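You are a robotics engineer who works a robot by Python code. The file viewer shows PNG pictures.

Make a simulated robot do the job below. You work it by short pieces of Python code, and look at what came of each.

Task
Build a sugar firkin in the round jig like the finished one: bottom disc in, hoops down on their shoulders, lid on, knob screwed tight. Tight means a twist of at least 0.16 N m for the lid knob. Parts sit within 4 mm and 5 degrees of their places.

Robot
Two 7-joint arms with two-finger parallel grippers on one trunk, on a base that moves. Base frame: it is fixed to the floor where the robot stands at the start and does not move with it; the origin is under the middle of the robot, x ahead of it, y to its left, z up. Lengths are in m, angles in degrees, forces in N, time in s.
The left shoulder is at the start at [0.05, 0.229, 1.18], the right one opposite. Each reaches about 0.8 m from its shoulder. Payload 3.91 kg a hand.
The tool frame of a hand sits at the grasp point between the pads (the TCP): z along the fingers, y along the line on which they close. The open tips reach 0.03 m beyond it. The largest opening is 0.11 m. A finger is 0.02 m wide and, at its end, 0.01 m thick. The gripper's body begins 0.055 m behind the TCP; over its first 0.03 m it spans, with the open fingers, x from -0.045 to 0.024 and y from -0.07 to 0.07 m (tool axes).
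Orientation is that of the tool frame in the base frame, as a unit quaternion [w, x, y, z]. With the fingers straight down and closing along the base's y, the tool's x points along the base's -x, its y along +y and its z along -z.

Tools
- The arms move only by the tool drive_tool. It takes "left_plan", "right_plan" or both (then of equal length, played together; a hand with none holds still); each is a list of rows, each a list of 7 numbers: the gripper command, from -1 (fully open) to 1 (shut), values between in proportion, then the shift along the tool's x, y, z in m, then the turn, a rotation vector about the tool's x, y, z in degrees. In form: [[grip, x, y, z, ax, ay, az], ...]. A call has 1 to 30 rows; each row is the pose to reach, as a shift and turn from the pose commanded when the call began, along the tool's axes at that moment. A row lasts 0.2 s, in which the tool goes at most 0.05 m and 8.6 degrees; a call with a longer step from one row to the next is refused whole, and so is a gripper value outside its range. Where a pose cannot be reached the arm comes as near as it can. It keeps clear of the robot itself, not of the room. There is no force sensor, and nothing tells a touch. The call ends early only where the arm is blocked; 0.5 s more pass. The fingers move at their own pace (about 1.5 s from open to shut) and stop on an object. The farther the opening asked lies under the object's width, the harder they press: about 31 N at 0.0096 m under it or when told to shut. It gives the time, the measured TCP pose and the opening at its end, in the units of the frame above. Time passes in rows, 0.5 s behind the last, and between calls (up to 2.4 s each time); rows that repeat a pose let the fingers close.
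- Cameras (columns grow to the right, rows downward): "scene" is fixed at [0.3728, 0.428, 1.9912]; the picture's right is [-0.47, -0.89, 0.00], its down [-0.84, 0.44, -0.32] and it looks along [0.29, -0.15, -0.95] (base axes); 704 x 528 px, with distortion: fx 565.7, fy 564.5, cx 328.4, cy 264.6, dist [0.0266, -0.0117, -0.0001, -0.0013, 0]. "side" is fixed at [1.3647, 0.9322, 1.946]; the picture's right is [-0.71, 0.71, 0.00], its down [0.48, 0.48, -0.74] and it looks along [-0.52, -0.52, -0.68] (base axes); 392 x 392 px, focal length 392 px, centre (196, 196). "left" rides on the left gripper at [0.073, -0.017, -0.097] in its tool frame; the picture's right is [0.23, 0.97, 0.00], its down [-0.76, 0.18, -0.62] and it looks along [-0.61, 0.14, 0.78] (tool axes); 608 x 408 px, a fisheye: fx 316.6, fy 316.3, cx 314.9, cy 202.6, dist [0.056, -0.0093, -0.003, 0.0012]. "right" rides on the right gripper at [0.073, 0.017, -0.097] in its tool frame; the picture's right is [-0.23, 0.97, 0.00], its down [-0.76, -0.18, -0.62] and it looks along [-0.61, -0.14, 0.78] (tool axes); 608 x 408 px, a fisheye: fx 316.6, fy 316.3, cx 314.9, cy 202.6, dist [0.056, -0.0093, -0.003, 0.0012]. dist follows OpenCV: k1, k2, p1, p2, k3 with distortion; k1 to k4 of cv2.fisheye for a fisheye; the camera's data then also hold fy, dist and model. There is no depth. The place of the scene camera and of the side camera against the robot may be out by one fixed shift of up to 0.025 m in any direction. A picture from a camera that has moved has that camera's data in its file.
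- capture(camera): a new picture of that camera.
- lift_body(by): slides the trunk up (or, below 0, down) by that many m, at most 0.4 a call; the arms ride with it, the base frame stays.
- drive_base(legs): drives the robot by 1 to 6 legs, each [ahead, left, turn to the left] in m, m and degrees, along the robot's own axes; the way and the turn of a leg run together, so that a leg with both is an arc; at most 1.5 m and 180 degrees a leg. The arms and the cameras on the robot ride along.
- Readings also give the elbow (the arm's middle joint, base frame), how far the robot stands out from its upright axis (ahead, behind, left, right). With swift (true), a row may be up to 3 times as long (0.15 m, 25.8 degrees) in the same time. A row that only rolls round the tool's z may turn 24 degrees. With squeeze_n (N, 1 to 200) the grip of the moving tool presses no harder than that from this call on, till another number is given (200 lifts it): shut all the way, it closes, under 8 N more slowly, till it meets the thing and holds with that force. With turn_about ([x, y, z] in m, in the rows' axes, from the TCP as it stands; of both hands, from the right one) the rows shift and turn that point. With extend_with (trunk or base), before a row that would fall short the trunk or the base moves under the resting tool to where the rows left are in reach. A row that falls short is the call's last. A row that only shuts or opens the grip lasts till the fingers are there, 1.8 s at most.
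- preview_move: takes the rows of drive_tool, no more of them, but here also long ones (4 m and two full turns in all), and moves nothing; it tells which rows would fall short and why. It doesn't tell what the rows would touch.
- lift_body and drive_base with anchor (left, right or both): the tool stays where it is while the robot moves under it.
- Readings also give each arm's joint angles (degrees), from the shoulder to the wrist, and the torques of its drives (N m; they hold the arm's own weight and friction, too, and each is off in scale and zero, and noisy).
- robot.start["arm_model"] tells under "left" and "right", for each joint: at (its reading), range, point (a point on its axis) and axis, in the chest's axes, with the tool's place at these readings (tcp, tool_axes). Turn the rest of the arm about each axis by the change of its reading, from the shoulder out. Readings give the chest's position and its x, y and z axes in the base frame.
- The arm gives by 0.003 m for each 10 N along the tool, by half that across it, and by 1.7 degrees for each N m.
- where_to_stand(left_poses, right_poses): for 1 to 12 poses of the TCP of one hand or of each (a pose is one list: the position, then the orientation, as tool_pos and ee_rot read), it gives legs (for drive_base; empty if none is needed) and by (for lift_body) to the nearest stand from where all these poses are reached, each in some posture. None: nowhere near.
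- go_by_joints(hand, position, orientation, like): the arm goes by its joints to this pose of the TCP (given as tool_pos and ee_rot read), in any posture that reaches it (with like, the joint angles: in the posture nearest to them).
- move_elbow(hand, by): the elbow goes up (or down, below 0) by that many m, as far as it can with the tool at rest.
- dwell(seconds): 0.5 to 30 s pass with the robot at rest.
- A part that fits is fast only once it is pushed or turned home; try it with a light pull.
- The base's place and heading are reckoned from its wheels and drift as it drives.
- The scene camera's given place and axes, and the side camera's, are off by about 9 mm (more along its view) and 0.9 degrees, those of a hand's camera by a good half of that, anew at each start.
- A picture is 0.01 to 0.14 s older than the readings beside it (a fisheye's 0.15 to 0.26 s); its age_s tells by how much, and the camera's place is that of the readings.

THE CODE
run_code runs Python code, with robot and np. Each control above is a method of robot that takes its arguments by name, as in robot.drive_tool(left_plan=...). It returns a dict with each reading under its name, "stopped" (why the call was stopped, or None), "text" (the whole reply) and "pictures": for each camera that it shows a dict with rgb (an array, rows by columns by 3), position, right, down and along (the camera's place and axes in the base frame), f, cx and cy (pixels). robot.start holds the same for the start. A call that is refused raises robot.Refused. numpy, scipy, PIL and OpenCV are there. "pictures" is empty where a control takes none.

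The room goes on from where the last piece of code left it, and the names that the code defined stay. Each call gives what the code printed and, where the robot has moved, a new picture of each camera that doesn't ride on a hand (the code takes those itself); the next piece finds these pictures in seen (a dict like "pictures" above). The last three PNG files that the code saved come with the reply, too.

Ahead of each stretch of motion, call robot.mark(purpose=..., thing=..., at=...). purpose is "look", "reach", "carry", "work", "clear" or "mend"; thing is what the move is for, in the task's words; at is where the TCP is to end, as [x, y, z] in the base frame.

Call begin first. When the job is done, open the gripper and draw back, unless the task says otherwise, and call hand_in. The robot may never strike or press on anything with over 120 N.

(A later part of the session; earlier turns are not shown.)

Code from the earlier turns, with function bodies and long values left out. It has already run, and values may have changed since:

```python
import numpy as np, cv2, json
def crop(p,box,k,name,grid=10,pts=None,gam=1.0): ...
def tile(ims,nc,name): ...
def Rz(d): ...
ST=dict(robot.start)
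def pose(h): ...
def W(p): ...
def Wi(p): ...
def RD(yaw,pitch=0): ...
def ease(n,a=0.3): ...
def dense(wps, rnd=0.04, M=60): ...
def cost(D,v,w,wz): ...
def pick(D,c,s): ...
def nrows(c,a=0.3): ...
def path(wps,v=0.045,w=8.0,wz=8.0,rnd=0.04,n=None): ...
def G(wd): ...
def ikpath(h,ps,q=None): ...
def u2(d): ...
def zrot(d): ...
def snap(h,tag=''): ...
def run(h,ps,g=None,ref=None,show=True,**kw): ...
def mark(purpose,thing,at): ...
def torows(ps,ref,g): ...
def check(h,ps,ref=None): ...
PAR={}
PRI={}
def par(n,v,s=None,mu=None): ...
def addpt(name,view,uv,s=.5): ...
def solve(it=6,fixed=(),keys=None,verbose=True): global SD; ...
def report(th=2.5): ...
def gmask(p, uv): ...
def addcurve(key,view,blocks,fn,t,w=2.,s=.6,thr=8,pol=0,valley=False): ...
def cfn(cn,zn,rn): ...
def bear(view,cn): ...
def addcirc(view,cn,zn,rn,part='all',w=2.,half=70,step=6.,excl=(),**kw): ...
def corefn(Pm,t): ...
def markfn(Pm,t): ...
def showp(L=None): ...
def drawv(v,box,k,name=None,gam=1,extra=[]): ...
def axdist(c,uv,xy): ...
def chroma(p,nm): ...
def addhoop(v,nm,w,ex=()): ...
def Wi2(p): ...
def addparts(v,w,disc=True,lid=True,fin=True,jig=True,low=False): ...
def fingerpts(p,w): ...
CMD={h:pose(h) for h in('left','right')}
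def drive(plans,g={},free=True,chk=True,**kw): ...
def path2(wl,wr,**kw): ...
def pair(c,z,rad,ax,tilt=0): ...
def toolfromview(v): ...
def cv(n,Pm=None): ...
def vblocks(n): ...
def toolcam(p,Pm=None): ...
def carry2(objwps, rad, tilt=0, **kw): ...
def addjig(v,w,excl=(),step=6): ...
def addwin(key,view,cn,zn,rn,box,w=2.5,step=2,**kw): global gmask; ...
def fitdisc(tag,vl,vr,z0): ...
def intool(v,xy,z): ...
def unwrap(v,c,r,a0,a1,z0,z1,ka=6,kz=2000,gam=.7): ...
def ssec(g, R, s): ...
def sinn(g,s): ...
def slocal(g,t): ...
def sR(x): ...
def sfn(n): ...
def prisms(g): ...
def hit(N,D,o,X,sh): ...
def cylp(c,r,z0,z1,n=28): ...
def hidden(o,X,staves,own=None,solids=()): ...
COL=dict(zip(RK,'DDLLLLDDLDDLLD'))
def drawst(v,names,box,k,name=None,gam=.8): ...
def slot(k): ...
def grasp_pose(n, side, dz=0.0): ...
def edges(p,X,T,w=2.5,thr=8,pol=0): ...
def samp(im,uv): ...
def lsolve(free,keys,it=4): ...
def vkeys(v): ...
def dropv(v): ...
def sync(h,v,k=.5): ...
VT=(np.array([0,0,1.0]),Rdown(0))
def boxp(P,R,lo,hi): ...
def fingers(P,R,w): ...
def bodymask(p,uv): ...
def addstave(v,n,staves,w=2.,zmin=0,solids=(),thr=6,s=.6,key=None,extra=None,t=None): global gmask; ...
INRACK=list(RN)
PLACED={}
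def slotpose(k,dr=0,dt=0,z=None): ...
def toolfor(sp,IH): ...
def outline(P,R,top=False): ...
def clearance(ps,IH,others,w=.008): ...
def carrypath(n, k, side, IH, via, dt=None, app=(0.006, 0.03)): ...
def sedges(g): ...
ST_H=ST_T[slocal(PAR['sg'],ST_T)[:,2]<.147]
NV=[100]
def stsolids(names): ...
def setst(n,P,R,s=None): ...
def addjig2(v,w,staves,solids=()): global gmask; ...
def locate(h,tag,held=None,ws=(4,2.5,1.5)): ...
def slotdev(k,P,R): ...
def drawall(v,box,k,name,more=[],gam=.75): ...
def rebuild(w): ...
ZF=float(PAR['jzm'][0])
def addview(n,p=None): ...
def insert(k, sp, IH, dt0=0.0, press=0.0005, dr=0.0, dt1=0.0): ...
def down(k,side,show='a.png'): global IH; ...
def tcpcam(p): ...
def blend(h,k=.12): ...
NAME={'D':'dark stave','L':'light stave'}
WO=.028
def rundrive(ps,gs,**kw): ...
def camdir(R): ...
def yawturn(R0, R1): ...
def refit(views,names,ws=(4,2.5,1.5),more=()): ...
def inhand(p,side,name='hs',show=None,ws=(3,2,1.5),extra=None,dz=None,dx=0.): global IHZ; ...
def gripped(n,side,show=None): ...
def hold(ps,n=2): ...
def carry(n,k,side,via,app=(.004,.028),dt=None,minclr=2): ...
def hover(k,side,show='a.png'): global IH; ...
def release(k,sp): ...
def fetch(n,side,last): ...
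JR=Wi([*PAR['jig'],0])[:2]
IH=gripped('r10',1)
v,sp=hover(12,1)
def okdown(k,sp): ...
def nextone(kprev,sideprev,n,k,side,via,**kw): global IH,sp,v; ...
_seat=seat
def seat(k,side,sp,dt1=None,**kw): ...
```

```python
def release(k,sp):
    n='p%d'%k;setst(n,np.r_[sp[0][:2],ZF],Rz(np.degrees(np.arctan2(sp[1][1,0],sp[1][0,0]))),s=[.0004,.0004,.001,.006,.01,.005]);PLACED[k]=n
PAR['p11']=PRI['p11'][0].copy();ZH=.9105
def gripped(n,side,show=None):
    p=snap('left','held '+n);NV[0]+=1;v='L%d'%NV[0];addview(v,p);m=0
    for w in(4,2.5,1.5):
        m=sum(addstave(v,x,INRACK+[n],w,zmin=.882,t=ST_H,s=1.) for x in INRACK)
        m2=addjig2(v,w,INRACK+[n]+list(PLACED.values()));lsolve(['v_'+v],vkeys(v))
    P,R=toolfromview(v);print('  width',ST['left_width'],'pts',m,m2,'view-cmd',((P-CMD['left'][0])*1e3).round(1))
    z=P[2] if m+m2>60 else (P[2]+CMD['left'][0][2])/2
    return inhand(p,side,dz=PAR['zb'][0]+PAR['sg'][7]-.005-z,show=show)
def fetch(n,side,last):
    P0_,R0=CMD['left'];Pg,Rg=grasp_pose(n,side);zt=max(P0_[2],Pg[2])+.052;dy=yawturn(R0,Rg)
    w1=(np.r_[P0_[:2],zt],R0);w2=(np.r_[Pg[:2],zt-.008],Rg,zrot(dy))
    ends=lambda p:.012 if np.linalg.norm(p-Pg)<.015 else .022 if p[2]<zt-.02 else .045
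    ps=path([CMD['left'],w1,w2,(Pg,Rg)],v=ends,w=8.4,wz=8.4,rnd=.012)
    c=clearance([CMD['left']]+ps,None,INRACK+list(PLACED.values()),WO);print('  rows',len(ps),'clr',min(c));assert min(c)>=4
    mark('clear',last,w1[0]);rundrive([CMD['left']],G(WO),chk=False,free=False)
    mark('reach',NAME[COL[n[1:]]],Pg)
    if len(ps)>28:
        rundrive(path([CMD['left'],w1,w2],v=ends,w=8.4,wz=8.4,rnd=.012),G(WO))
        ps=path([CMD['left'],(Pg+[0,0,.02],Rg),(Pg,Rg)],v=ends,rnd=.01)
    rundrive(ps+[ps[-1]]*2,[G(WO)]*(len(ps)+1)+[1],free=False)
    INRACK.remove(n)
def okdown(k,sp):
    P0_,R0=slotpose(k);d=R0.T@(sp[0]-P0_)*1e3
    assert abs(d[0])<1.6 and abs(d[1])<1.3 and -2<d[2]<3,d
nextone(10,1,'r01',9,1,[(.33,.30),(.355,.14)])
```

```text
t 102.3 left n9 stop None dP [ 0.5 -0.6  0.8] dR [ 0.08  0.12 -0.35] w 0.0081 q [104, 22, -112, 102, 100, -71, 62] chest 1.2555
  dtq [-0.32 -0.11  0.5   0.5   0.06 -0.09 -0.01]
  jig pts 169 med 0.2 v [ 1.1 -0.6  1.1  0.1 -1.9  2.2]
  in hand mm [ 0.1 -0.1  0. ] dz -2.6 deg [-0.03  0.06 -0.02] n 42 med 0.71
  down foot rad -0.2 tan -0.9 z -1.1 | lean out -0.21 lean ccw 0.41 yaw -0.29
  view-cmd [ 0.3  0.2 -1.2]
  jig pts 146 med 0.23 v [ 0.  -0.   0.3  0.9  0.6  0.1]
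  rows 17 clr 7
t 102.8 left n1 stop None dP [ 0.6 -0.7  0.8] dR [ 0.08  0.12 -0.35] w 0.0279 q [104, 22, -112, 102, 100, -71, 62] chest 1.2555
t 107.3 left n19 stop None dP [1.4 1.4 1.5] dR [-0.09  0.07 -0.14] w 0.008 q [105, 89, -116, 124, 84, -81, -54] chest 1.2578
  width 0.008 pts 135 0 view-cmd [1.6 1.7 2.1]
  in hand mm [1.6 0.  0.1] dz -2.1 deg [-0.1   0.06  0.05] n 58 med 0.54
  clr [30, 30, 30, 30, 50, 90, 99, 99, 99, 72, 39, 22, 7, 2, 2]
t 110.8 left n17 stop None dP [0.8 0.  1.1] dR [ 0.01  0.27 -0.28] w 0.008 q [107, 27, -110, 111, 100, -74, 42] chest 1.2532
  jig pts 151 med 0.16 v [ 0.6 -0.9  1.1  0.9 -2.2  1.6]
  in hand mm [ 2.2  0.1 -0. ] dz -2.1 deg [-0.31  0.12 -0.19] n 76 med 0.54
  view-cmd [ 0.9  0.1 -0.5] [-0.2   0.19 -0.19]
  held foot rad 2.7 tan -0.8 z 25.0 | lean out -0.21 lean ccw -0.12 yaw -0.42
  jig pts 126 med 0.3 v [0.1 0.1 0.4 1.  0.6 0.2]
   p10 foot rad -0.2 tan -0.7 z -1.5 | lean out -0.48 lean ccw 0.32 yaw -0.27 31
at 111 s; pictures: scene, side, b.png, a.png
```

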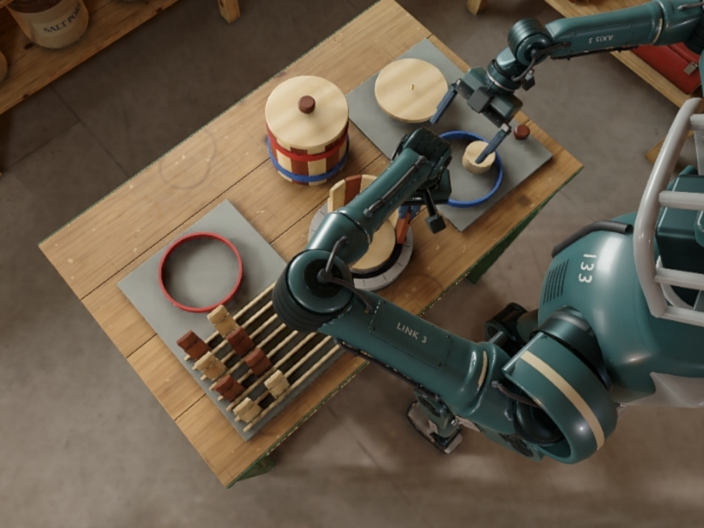

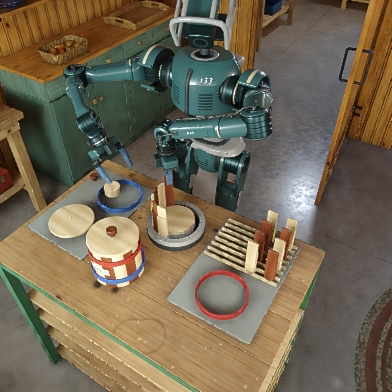

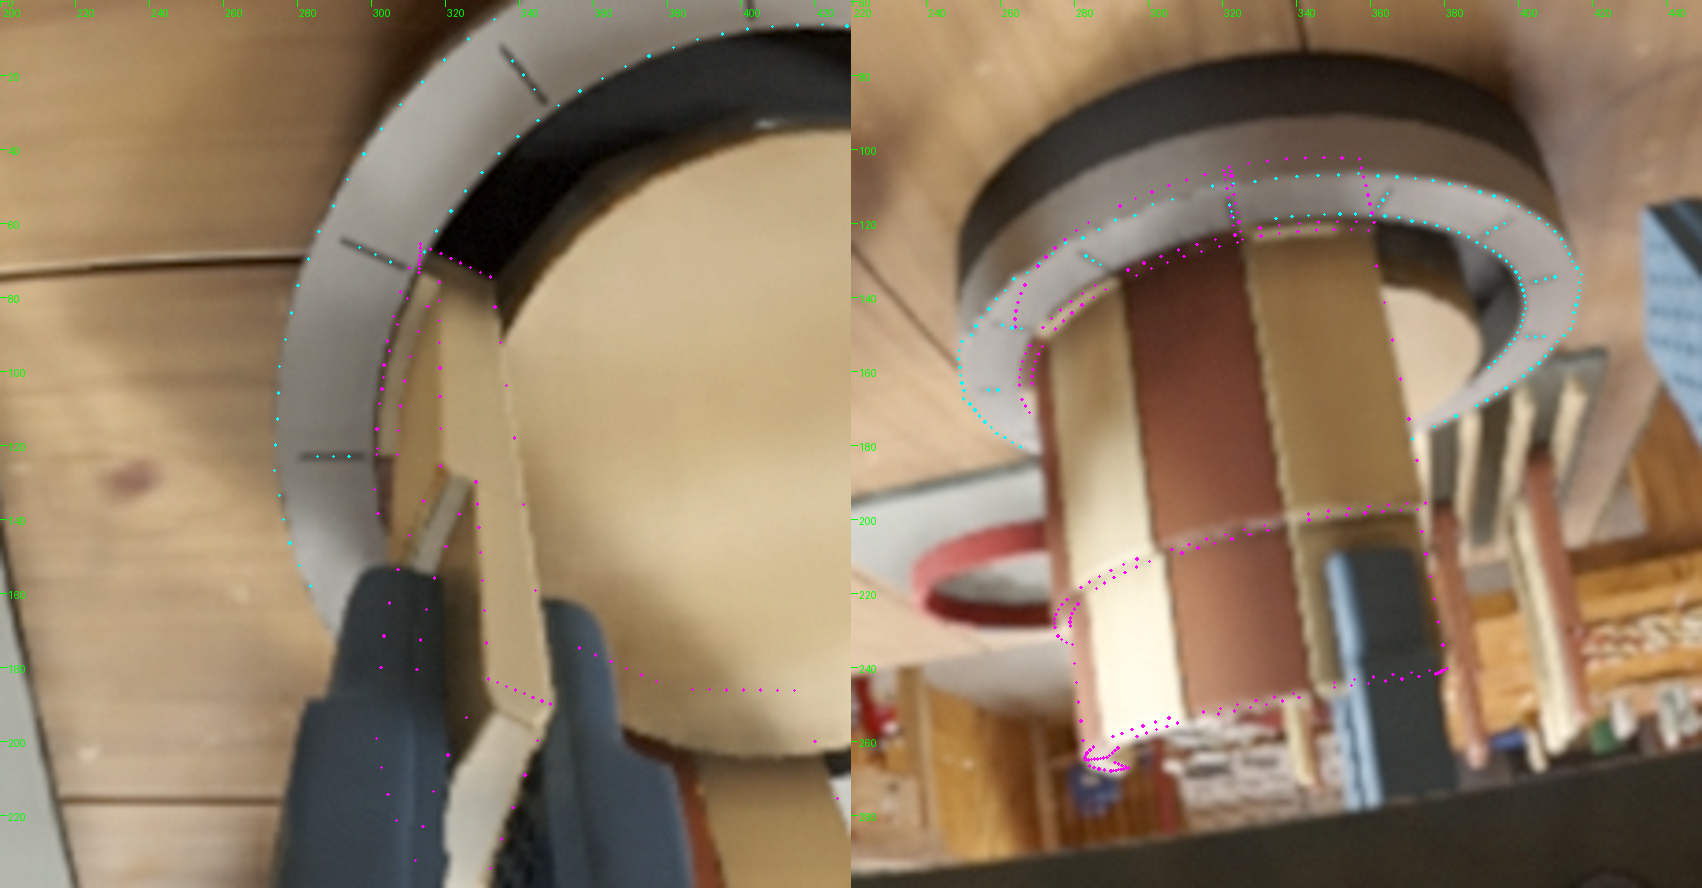

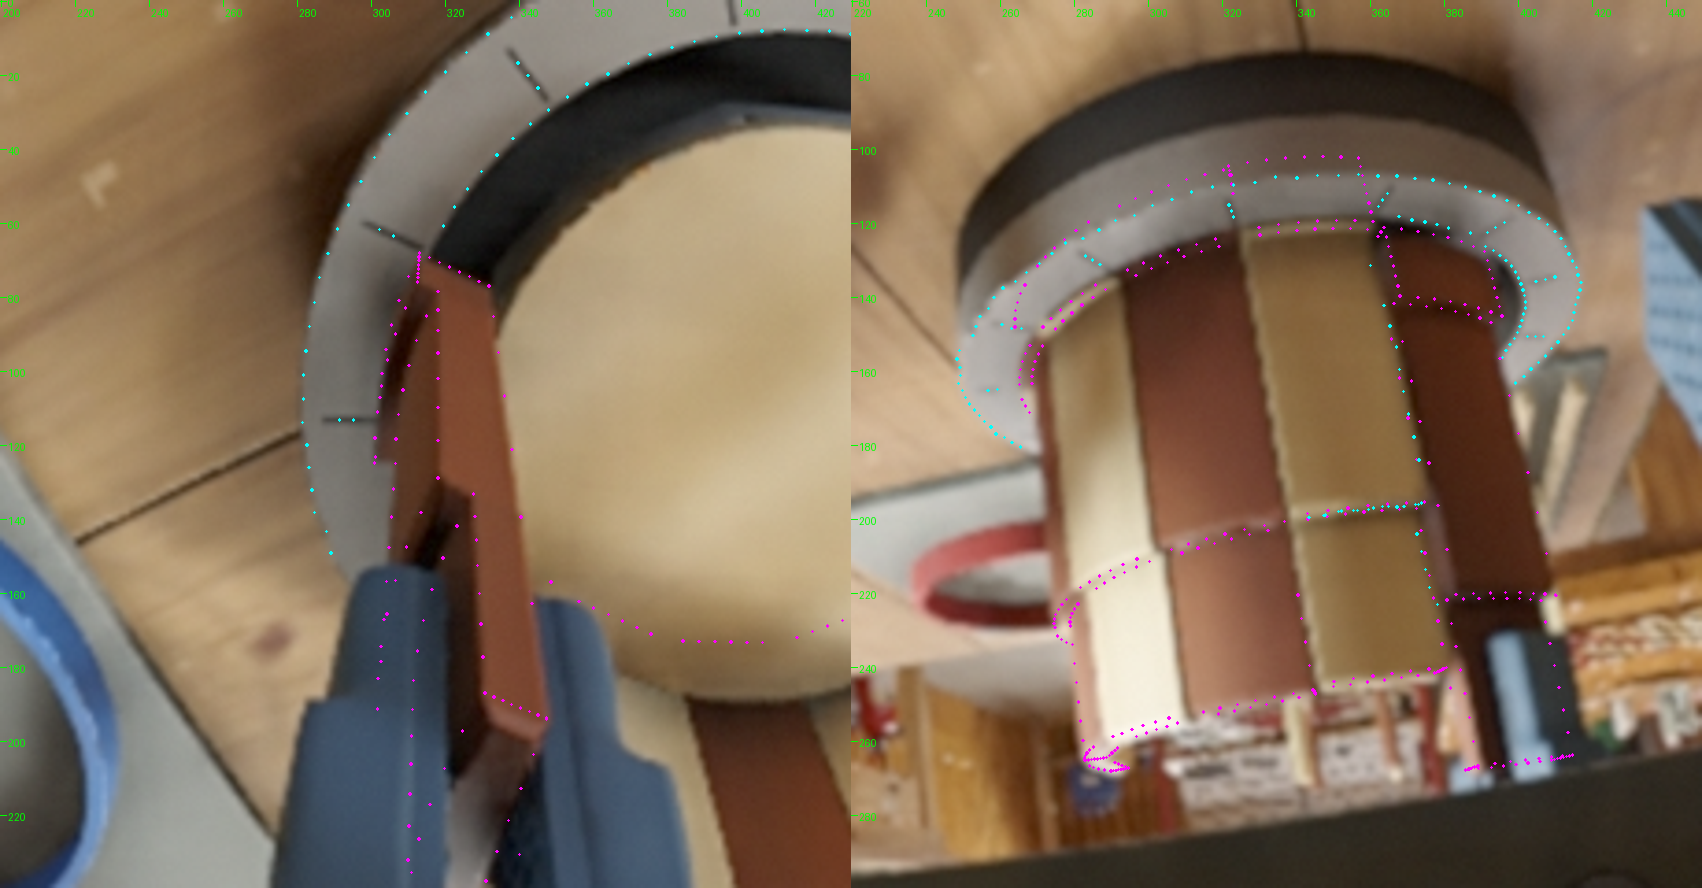

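```python
def tanoff(k):
    P0_,R0=slotpose(k);return (R0.T@(PAR[PLACED[k]][:3]-P0_))[1]
def seat(k,side,sp,dt1=None,dt0=None,**kw):
    j=(k+side)%14
    if dt0 is None: dt0=-side*max(.0012,-side*tanoff(j)+.0010)
    return _seat(k,side,sp,dt0=dt0,dt1=-side*.0002 if dt1 is None else dt1,**kw)
nextone(9,1,'r02',8,1,[(.328,.33),(.335,.19)],app=(.008,.028))
```

```text
t 112.7 left n9 stop None dP [-1.2  0.1  2.5] dR [ 0.17 -0.32  0.04] w 0.008 q [104, 26, -112, 111, 97, -72, 43] chest 1.2532
  dtq [-0.59 -0.26 -0.43 -0.27  0.01  0.03 -0.05]
  jig pts 154 med 0.16 v [ 0.7  0.3 -0.4  0.3 -1.7  1.9]
  in hand mm [ 1.5 -0.1 -0. ] dz -2.1 deg [-0.22  0.09  0.05] n 40 med 0.58
  down foot rad -0.6 tan -1.0 z 1.6 | lean out 0.25 lean ccw 0.04 yaw 0.09
  view-cmd [-0.7  0.2  2.4]
  jig pts 129 med 0.26 v [ 0.1 -0.1  0.3  0.8  0.5  0.2]
  rows 16 clr 9
t 113.5 left n1 stop None dP [-1.2 -0.   2.4] dR [ 0.17 -0.32  0.04] w 0.0279 q [104, 26, -112, 111, 97, -72, 43] chest 1.2532
t 117.8 left n18 stop None dP [-1.3 -0.1  2.7] dR [0.23 0.11 0.09] w 0.0078 q [107, 96, -115, 117, 85, -84, -68] chest 1.2526
  width 0.0078 pts 274 0 view-cmd [-1.9  0.4  3.3]
  in hand mm [ 1.8  0.8 -0.1] dz -3.3 deg [-0.06  0.27 -0.2 ] n 75 med 0.84
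  clr [25, 25, 25, 25, 34, 44, 72, 99, 99, 99, 77, 41, 22, 7, 2, 2]
t 121.5 left n18 stop None dP [ 0.2 -0.1  1.8] dR [ 0.22 -0.18 -0.05] w 0.0078 q [107, 33, -110, 118, 98, -74, 17] chest 1.2538
  jig pts 135 med 0.15 v [-0.1 -1.1  1.2  0.4 -2.   0.4]
  in hand mm [1.8 0.4 0.1] dz -3.3 deg [-0.13  0.15 -0.32] n 73 med 0.48
  view-cmd [ 0.1 -0.1  0.3] [ 0.08 -0.18 -0.06]
  held foot rad 2.3 tan -1.8 z 26.1 | lean out 0.10 lean ccw -0.17 yaw -0.15
  jig pts 98 med 0.24 v [ 0.2 -0.2  0.2  0.3  0.1  0.4]
   p9 foot rad -0.4 tan -1.0 z -2.0 | lean out 0.80 lean ccw -0.02 yaw 0.43 17
at 122 s; pictures: scene, side, b.png, a.png
```

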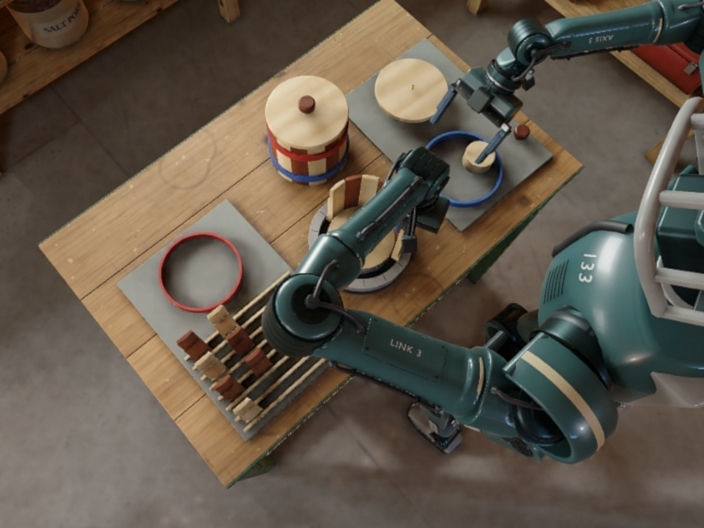

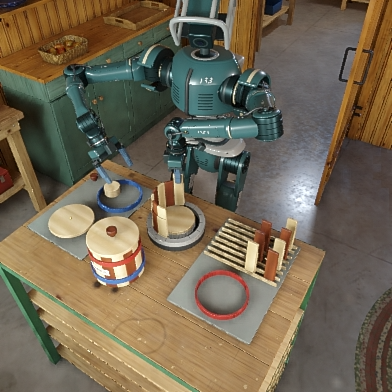

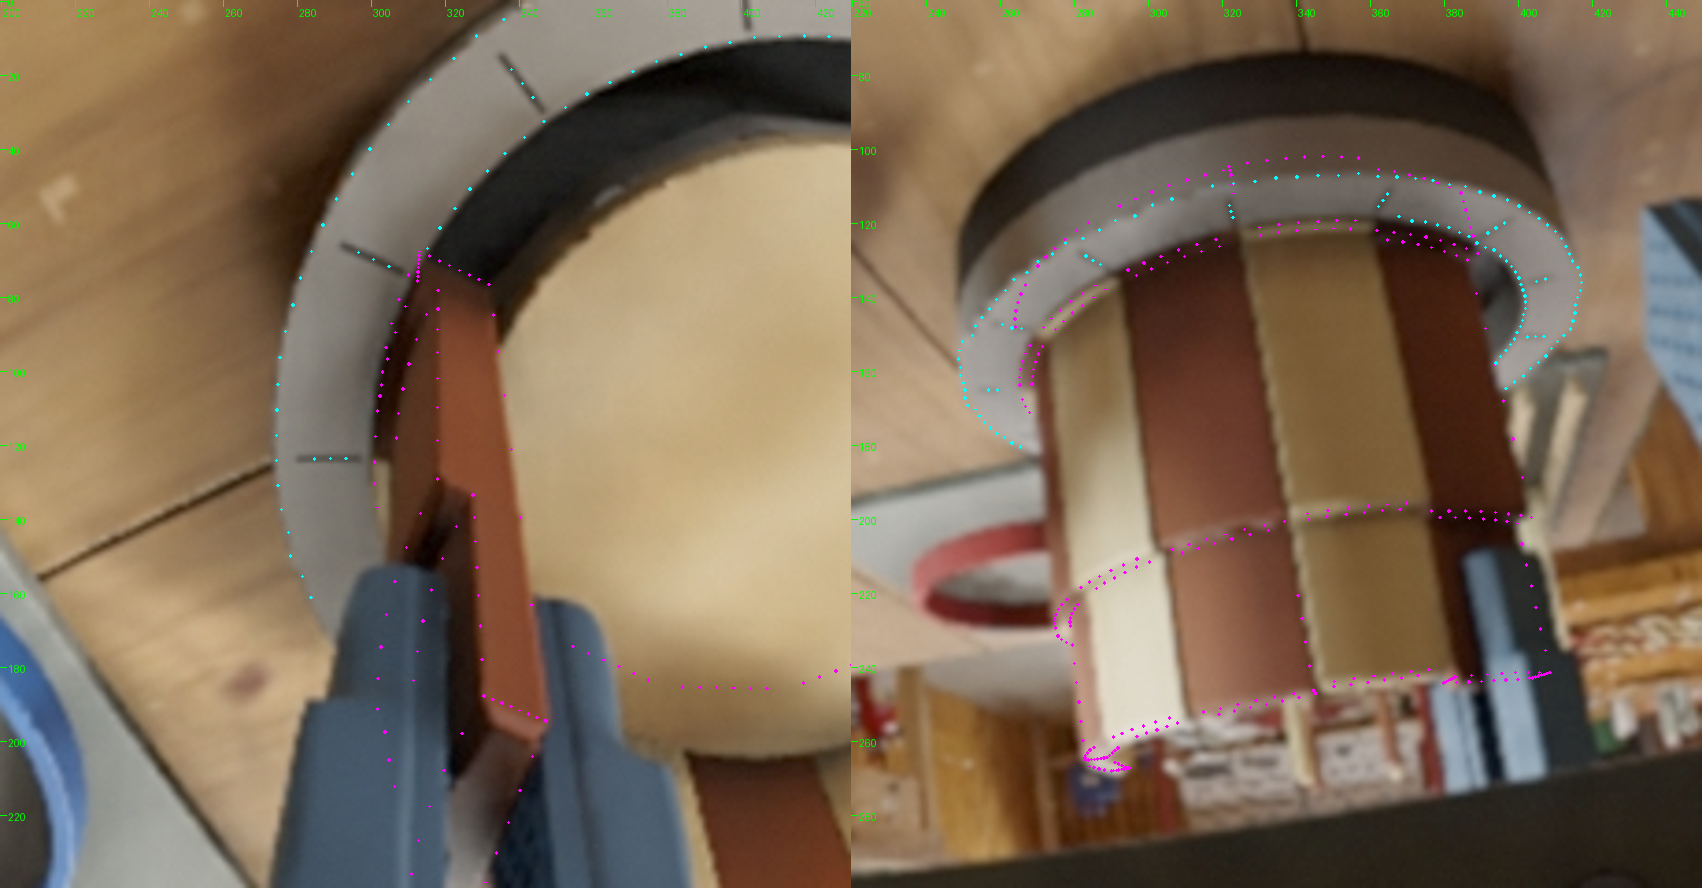

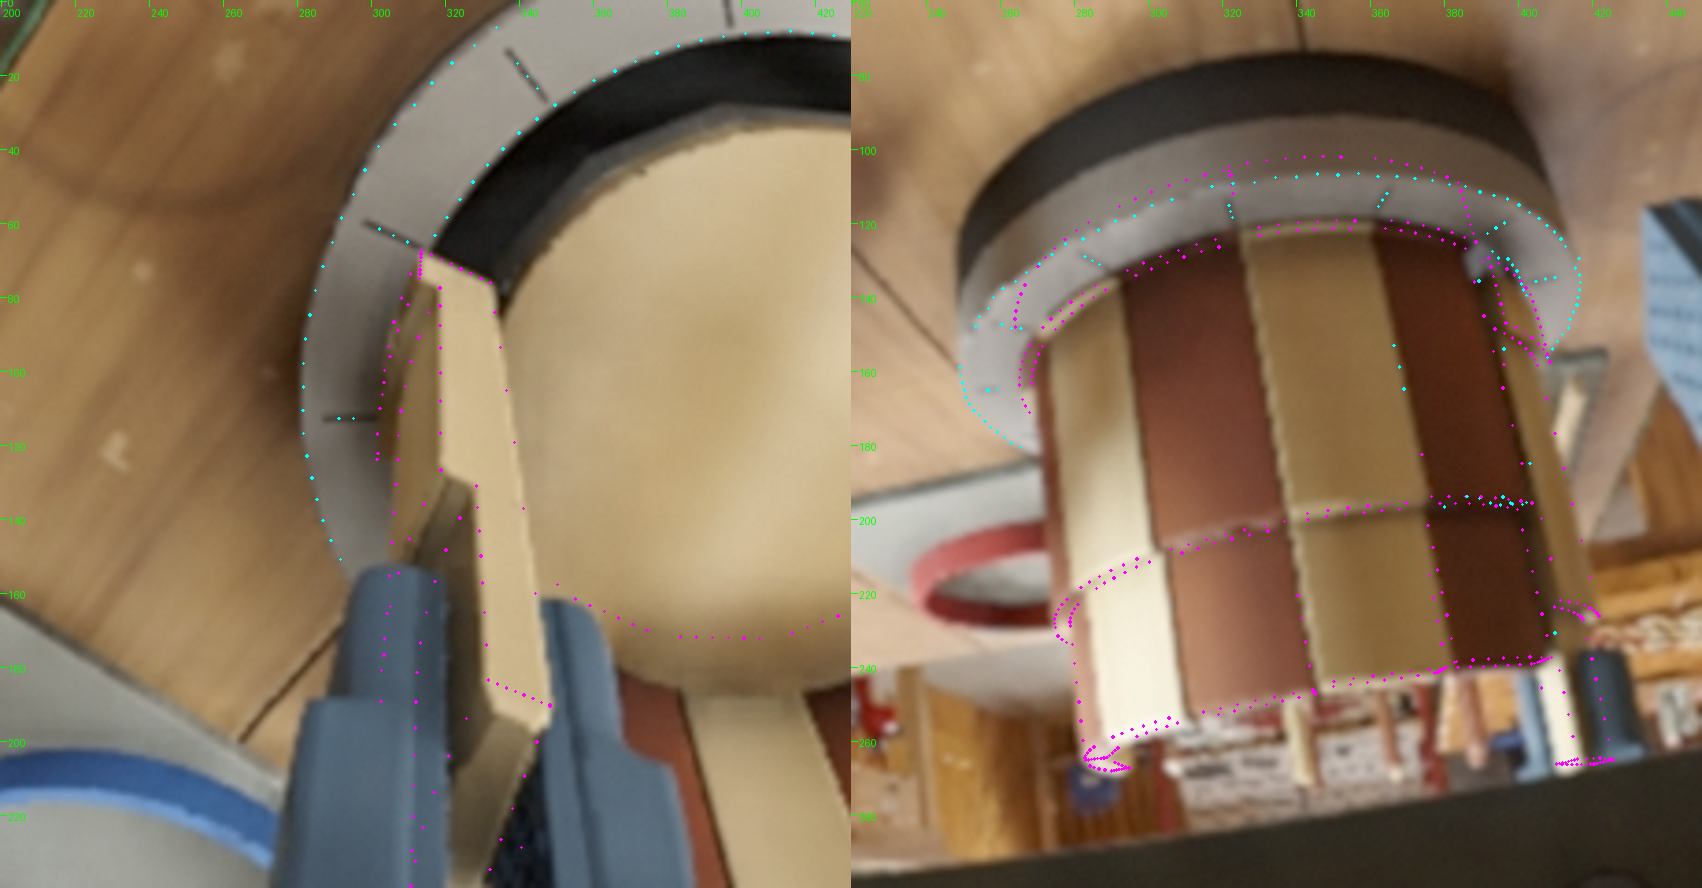

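```python
import inspect
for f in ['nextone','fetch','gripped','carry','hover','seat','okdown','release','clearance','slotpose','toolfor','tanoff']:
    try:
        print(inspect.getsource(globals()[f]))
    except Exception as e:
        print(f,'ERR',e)
```

```text
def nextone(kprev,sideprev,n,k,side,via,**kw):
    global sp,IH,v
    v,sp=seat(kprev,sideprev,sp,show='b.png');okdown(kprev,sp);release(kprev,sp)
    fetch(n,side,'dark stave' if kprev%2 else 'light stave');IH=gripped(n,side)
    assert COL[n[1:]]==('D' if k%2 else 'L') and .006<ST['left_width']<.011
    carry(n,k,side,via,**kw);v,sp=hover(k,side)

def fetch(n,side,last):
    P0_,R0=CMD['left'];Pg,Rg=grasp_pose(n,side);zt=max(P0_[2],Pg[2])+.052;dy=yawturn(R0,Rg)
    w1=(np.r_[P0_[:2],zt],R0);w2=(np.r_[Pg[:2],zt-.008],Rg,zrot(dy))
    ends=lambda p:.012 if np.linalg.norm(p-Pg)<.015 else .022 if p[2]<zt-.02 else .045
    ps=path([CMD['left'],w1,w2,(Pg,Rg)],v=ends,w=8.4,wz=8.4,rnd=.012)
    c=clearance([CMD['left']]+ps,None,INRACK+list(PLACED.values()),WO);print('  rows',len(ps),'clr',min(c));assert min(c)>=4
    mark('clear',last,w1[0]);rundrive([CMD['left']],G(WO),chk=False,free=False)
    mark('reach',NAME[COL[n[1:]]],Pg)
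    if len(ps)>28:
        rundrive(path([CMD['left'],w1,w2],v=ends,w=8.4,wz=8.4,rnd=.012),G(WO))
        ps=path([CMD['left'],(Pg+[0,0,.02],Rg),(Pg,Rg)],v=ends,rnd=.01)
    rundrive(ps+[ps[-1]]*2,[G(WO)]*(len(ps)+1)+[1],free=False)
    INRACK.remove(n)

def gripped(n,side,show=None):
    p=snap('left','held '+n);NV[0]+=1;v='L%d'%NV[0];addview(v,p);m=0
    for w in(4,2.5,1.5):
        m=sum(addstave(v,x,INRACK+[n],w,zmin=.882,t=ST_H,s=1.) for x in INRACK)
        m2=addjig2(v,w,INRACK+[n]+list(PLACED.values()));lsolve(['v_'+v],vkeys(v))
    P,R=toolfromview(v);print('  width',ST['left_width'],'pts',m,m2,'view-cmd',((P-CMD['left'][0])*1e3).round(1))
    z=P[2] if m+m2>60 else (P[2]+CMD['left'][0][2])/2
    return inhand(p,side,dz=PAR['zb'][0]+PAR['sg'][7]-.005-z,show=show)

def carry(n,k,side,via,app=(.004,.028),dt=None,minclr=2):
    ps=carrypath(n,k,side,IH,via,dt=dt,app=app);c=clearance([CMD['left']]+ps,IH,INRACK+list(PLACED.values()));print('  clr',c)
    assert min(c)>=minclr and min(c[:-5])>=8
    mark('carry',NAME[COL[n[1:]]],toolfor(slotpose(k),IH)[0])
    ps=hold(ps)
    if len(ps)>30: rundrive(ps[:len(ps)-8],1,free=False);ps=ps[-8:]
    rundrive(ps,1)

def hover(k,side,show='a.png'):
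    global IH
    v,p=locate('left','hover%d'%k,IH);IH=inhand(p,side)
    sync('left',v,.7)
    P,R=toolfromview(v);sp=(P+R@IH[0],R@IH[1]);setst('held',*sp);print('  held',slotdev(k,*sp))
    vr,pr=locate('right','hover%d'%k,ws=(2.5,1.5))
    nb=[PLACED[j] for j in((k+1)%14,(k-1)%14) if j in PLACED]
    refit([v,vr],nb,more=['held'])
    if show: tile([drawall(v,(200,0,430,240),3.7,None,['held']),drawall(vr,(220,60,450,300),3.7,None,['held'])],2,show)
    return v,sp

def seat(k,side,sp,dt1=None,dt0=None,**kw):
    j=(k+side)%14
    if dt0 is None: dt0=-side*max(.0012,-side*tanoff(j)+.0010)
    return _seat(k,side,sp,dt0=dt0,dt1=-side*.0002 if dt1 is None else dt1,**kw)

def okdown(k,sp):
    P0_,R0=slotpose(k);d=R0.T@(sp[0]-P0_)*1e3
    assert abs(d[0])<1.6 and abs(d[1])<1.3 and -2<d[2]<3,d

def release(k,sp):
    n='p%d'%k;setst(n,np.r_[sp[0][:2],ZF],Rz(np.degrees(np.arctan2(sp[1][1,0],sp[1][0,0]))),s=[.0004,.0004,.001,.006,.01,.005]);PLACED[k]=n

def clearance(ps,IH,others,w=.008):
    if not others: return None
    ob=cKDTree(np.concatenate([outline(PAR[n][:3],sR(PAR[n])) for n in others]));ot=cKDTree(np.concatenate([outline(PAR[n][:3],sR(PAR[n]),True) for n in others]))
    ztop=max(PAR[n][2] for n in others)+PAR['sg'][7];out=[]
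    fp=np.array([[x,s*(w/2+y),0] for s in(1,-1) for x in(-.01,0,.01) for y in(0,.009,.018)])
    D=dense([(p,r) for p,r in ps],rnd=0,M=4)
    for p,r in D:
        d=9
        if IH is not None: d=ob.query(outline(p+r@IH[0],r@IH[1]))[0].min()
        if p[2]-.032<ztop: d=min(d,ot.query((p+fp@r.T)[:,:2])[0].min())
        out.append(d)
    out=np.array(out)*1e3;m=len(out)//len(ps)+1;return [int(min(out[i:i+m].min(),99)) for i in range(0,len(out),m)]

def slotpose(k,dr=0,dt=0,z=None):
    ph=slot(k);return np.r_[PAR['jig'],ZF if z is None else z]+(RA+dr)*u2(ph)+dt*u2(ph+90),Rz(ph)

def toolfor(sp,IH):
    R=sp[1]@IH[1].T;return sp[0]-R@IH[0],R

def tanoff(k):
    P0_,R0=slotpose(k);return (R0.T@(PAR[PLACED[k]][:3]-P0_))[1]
at 122 s; pictures: none, as the robot has not moved
```

```python
nextone(8,1,'r12',7,1,[(.382,.33),(.345,.21)],app=(.008,.028))
```

```text
t 123.6 left n10 stop None dP [-1.4  1.3  0.2] dR [ 0.18 -0.27  0.27] w 0.0078 q [104, 32, -112, 117, 94, -72, 18] chest 1.2538
  dtq [-0.94 -1.13 -0.32  0.1   0.23  0.04 -0.08]
  jig pts 136 med 0.16 v [ 0.3  1.3  0.  -0.8 -1.2  0.2]
  in hand mm [0.8 0.2 0.2] dz -3.3 deg [-0.06  0.07  0.07] n 42 med 0.42
  down foot rad 0.2 tan -1.5 z -0.2 | lean out -0.03 lean ccw 0.50 yaw 0.29
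  view-cmd [-0.6  0.1  0.9]
  jig pts 108 med 0.28 v [ 0.1 -0.2  0.4  0.5  0.   0.7]
Traceback (most recent call last):
  File "code78", line 1, in <module>
    nextone(8,1,'r12',7,1,[(.382,.33),(.345,.21)],app=(.008,.028))
    ~~~~~~~^^^^^^^^^^^^^^^^^^^^^^^^^^^^^^^^^^^^^^^^^^^^^^^^^^^^^^^
  File "code72", line 7, in nextone
    v,sp=seat(kprev,sideprev,sp,show='b.png');okdown(kprev,sp);release(kprev,sp)
                                              ~~~~~~^^^^^^^^^^
  File "code74", line 28, in okdown
    assert abs(d[0])<1.6 and abs(d[1])<1.3 and -2<d[2]<3,d
           ^^^^^^^^^^^^^^^^^^^^^^^^^^^^^^^^^^^^^^^^^^^^^
AssertionError: [ 0.2121 -1.5017 -0.164 ]
at 124 s; pictures: scene, side, b.png
```

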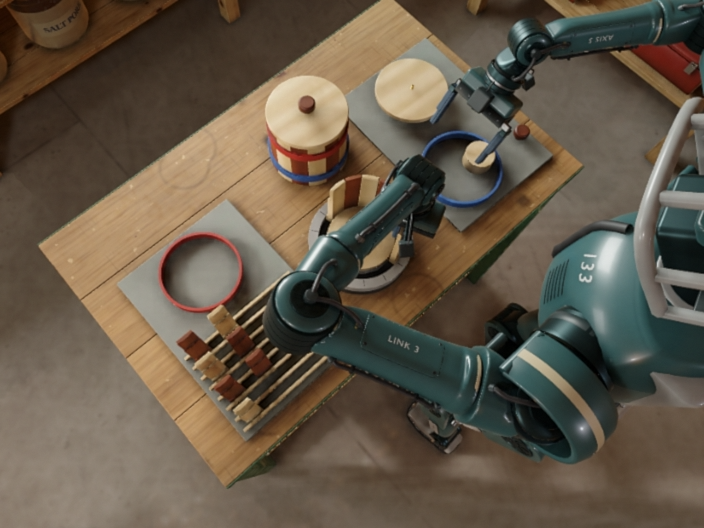

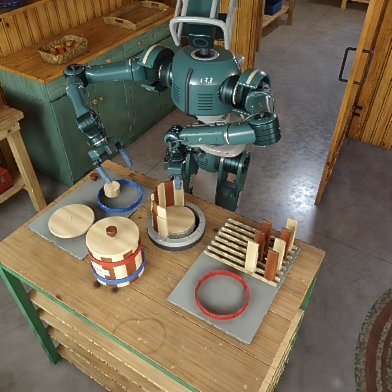

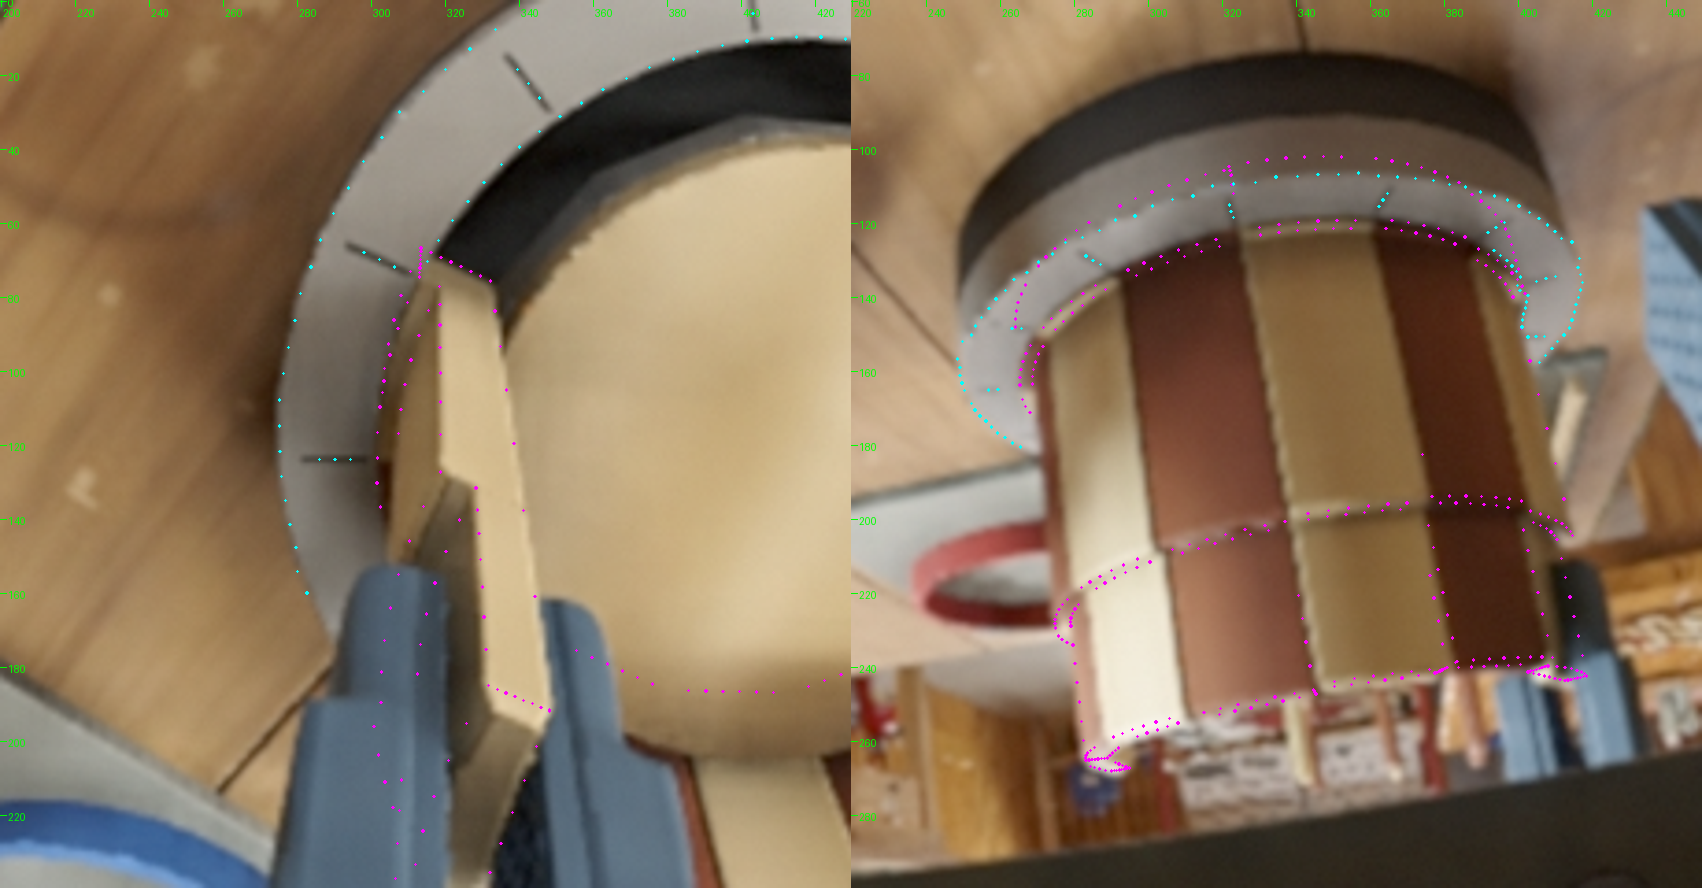

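```python
print(PAR['sg'])
pr=snap('right','gaps');pl=snap('left','gaps')
tile([crop(pr,(260,100,430,280),5.5,None),crop(pl,(280,50,450,230),5.5,None)],2,'a.png')
```

```text
[0.0702 0.0786 0.0836 0.0878 0.0003 0.0224 0.1063 0.1495]
at 124 s; pictures: a.png
```

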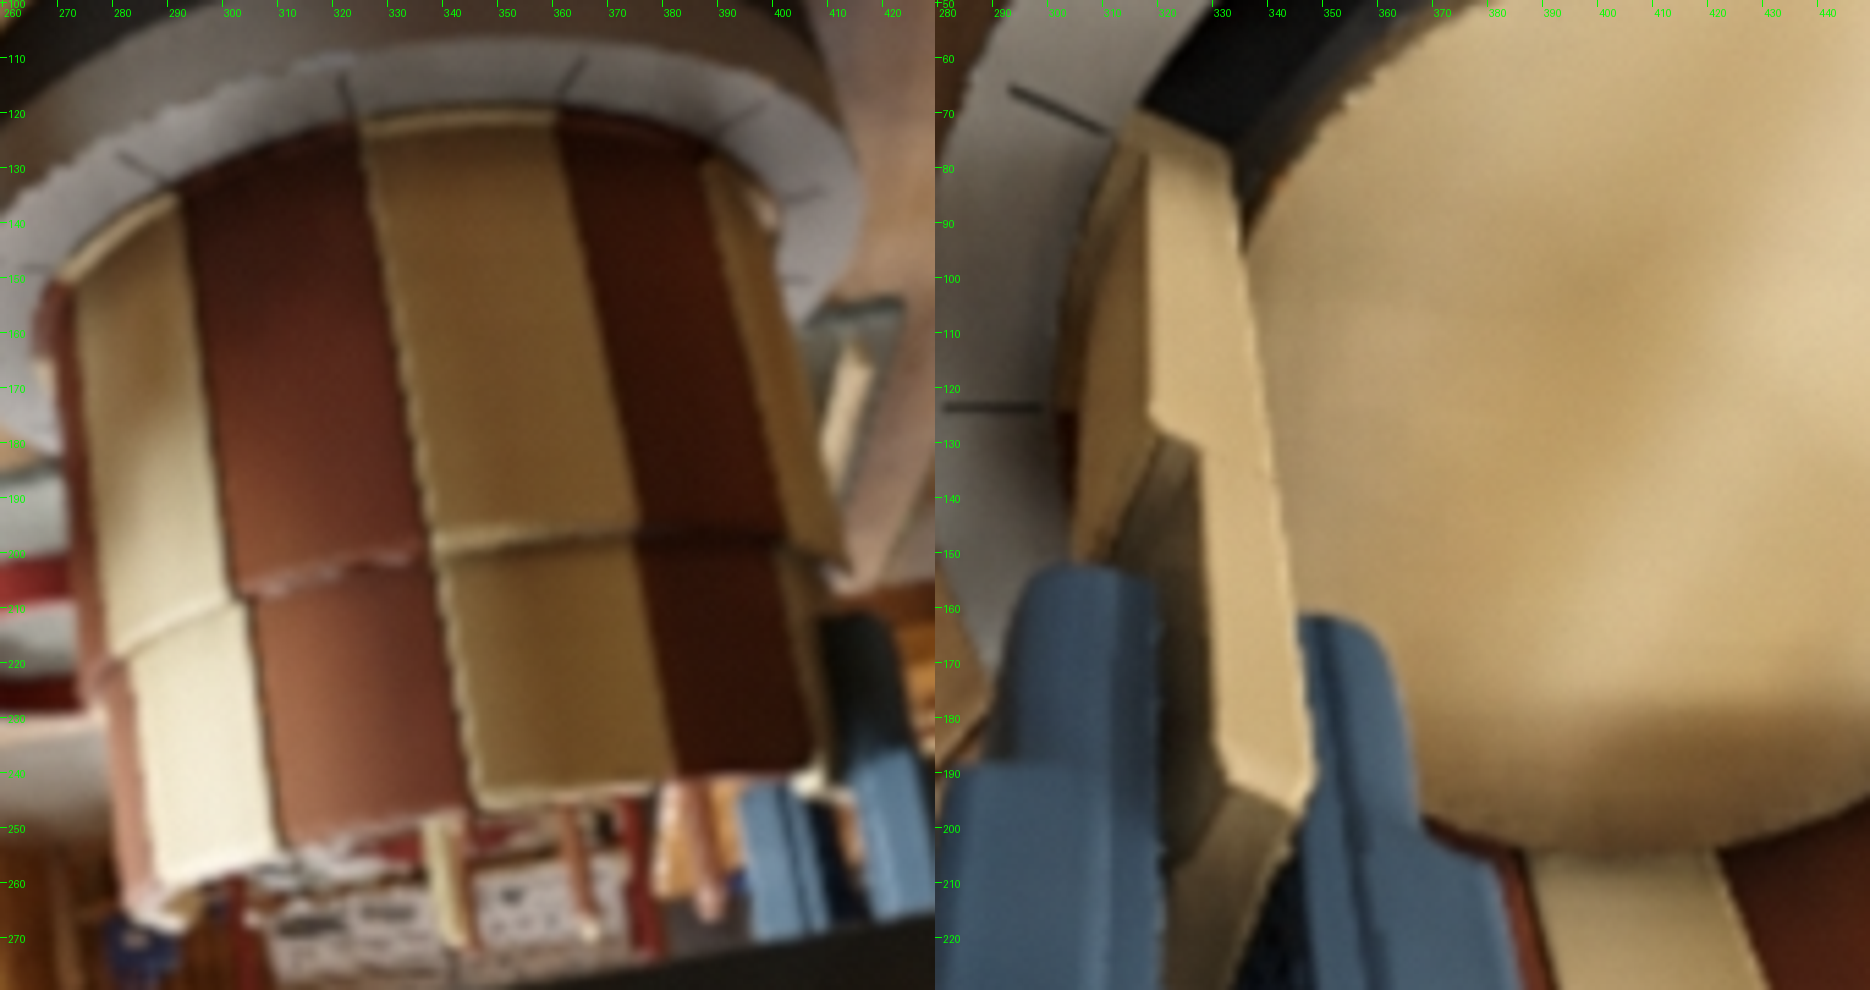

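```python
def nudge(k,side,sp,dt,dr=0.,show='b.png'):
    Pa,Ra=toolfor(sp,IH);Pc,Rc_=CMD['left']
    def cmd(s):
        P,R=toolfor(s,IH);return Pc+(P-Pa),R@Ra.T@Rc_
    d0=(slotpose(k)[1].T@(sp[0]-slotpose(k)[0]))[1]
    ps=[cmd(slotpose(k,dr,d0*.7+dt*.3,ZF+.0022)),cmd(slotpose(k,dr,dt,ZF+.0022)),cmd(slotpose(k,dr,dt,ZF+.0005)),cmd(slotpose(k,dr,dt,ZF-.0004))]
    rundrive(hold(ps,1),1,free=False)
    v,p=locate('left','down%d'%k,IH)
    IH2=inhand(p,side,extra=lambda X:X[:,2]>VT[0][2]-.123)
    P,R=toolfromview(v);sp=(P+R@(IH[0]+IH2[0])/2,R@IH2[1]);setst('held',*sp);print('  down',slotdev(k,*sp))
    vr,pr=locate('right','down%d'%k,ws=(2.5,1.5))
    if show: tile([crop(p,(280,50,450,230),5,None),crop(pr,(260,100,430,280),5,None)],2,show)
    return v,vr,sp
mark('work','light stave',CMD['left'][0])
v,vr,sp=nudge(8,1,sp,.0008)
refit([v,vr],['p9','p10','p11'],more=['held'])
```

```text
t 124.9 left n5 stop None dP [-1.3 -0.3  0.4] dR [ 0.24 -0.03  0.15] w 0.0078 q [104, 32, -112, 117, 94, -72, 18] chest 1.2538
  jig pts 135 med 0.17 v [ 0.3  0.6  0.5 -0.1 -2.   1.6]
  in hand mm [0.8 0.2 0.2] dz -3.3 deg [-0.1   0.04  0.07] n 41 med 0.44
  down foot rad 0.5 tan 0.5 z -1.1 | lean out -0.11 lean ccw 0.05 yaw -0.08
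  jig pts 108 med 0.29 v [ 0.3 -0.1  0.8  0.7 -0.5  0.8]
   p9 foot rad -0.5 tan -1.0 z -1.6 | lean out 0.47 lean ccw 0.12 yaw 0.10 7
   p10 foot rad -0.1 tan -0.9 z -1.1 | lean out -0.08 lean ccw -0.01 yaw -0.28 14
   p11 foot rad 4.3 tan -1.0 z 0.3 | lean out 0.83 lean ccw -0.40 yaw -1.49 56
at 125 s; pictures: scene, side, b.png
```

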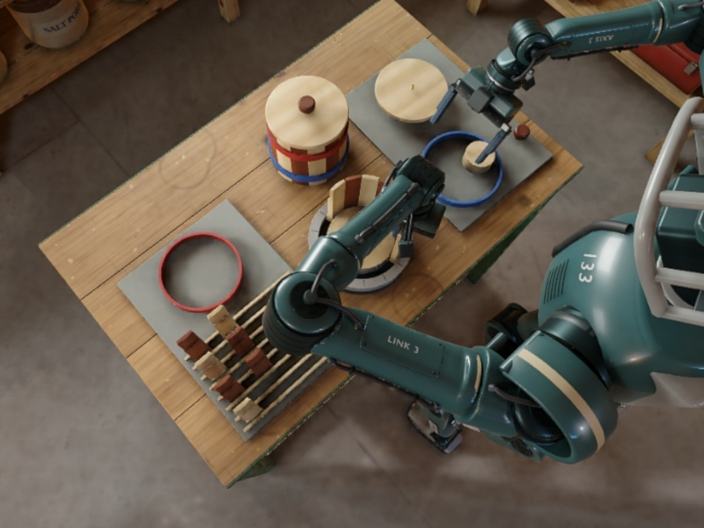

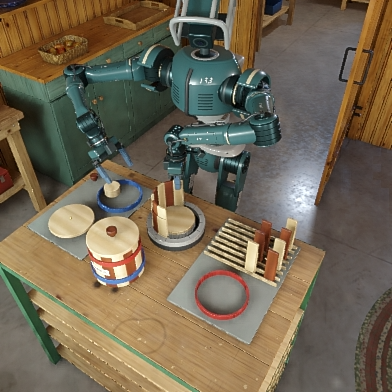

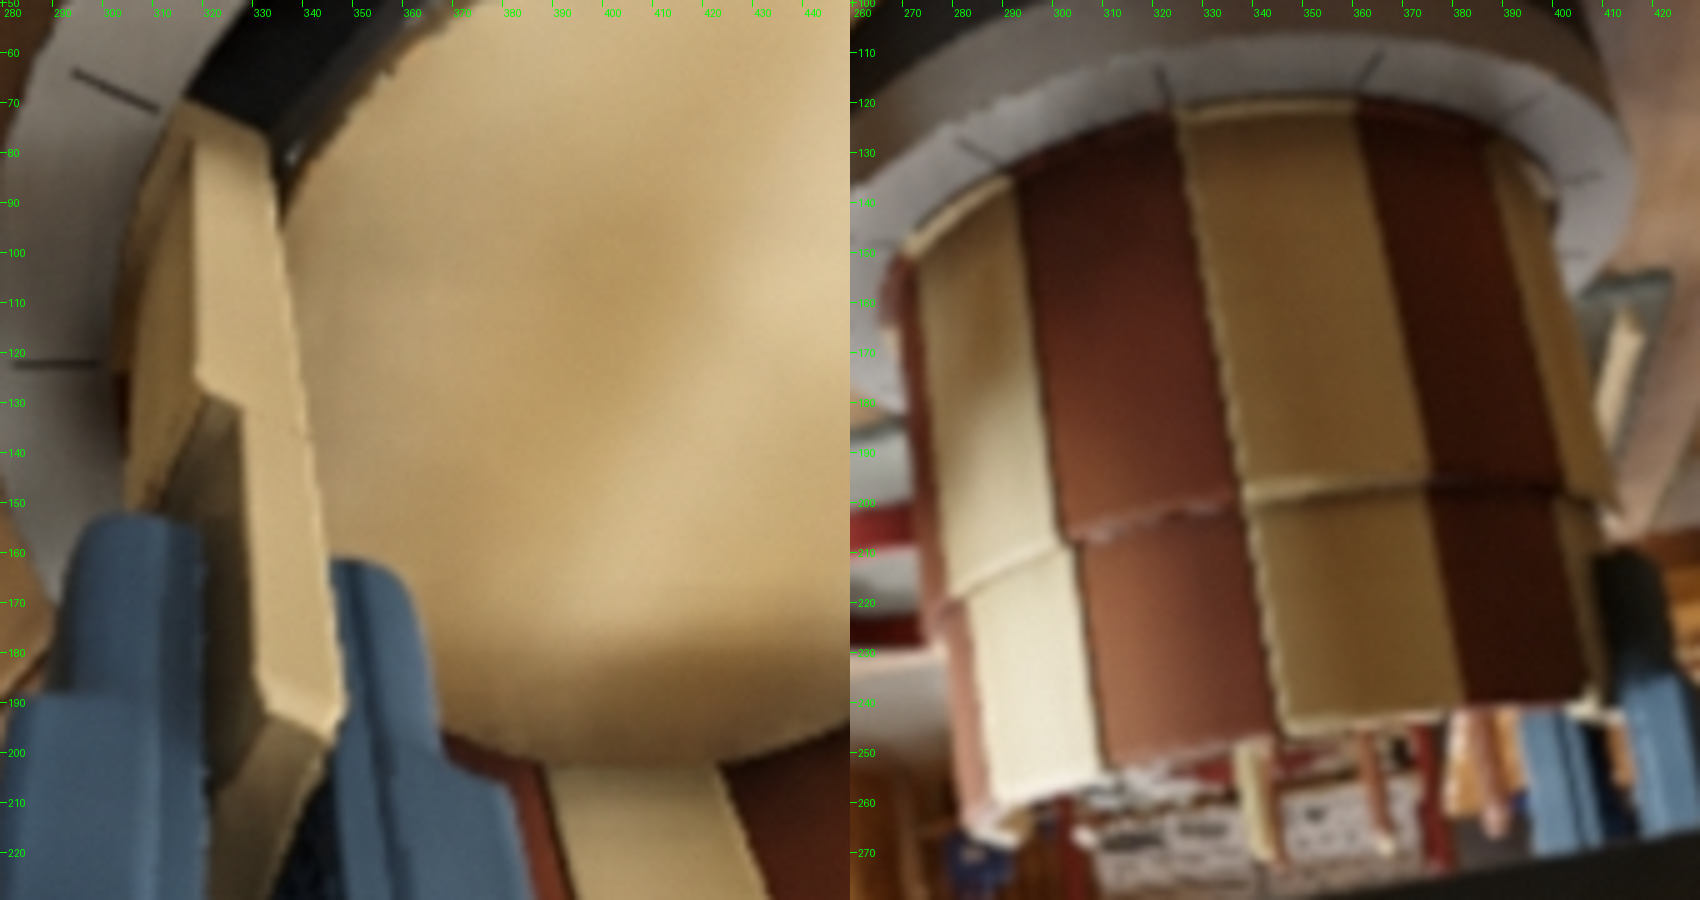

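```python
setst('p11',*slotpose(11,0,.0002),s=[.0004,.0004,.001,.006,.01,.005])
okdown(8,sp);release(8,sp)
fetch('r12',1,'light stave');IH=gripped('r12',1)
assert COL['12']=='D' and .006<ST['left_width']<.011
carry('r12',7,1,[(.382,.33),(.345,.21)],app=(.008,.028));v,sp=hover(7,1)
```

```text
rows 15 clr 8
t 125.9 left n1 stop None dP [-1.3 -0.2  0.4] dR [ 0.24 -0.03  0.15] w 0.0281 q [104, 32, -112, 117, 94, -72, 18] chest 1.2538
t 129.9 left n17 stop None dP [-1.   0.2  2.1] dR [0.16 0.02 0.34] w 0.0081 q [104, 85, -114, 106, 88, -80, -68] chest 1.2543
  width 0.0081 pts 241 0 view-cmd [-0.7  1.7  1.8]
  in hand mm [ 1.5 -0.1  0.2] dz -1.8 deg [ 0.01 -0.05 -0.11] n 53 med 0.39
  clr [26, 26, 26, 26, 35, 45, 73, 99, 99, 80, 43, 24, 8, 3, 3]
t 133.4 left n17 stop None dP [-0.7 -1.   0.3] dR [0.26 0.31 0.12] w 0.0081 q [107, 40, -111, 122, 96, -75, -11] chest 1.2541
  jig pts 117 med 0.13 v [ 0.4 -1.2  1.3  0.2 -1.2  0.6]
  in hand mm [ 2.2  0.2 -0.3] dz -1.8 deg [-0.06  0.03 -0.24] n 74 med 0.61
  view-cmd [ 0.2 -0.4 -1.2] [0.07 0.37 0.14]
  held foot rad 3.2 tan -1.3 z 23.8 | lean out -0.30 lean ccw 0.05 yaw 0.08
  jig pts 91 med 0.21 v [ 0.3  0.4  0.5 -0.5  0.8 -1.2]
   p8 foot rad 0.6 tan 0.5 z -0.2 | lean out 0.47 lean ccw 0.13 yaw -0.28 18
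at 133 s; pictures: scene, side, a.png
```

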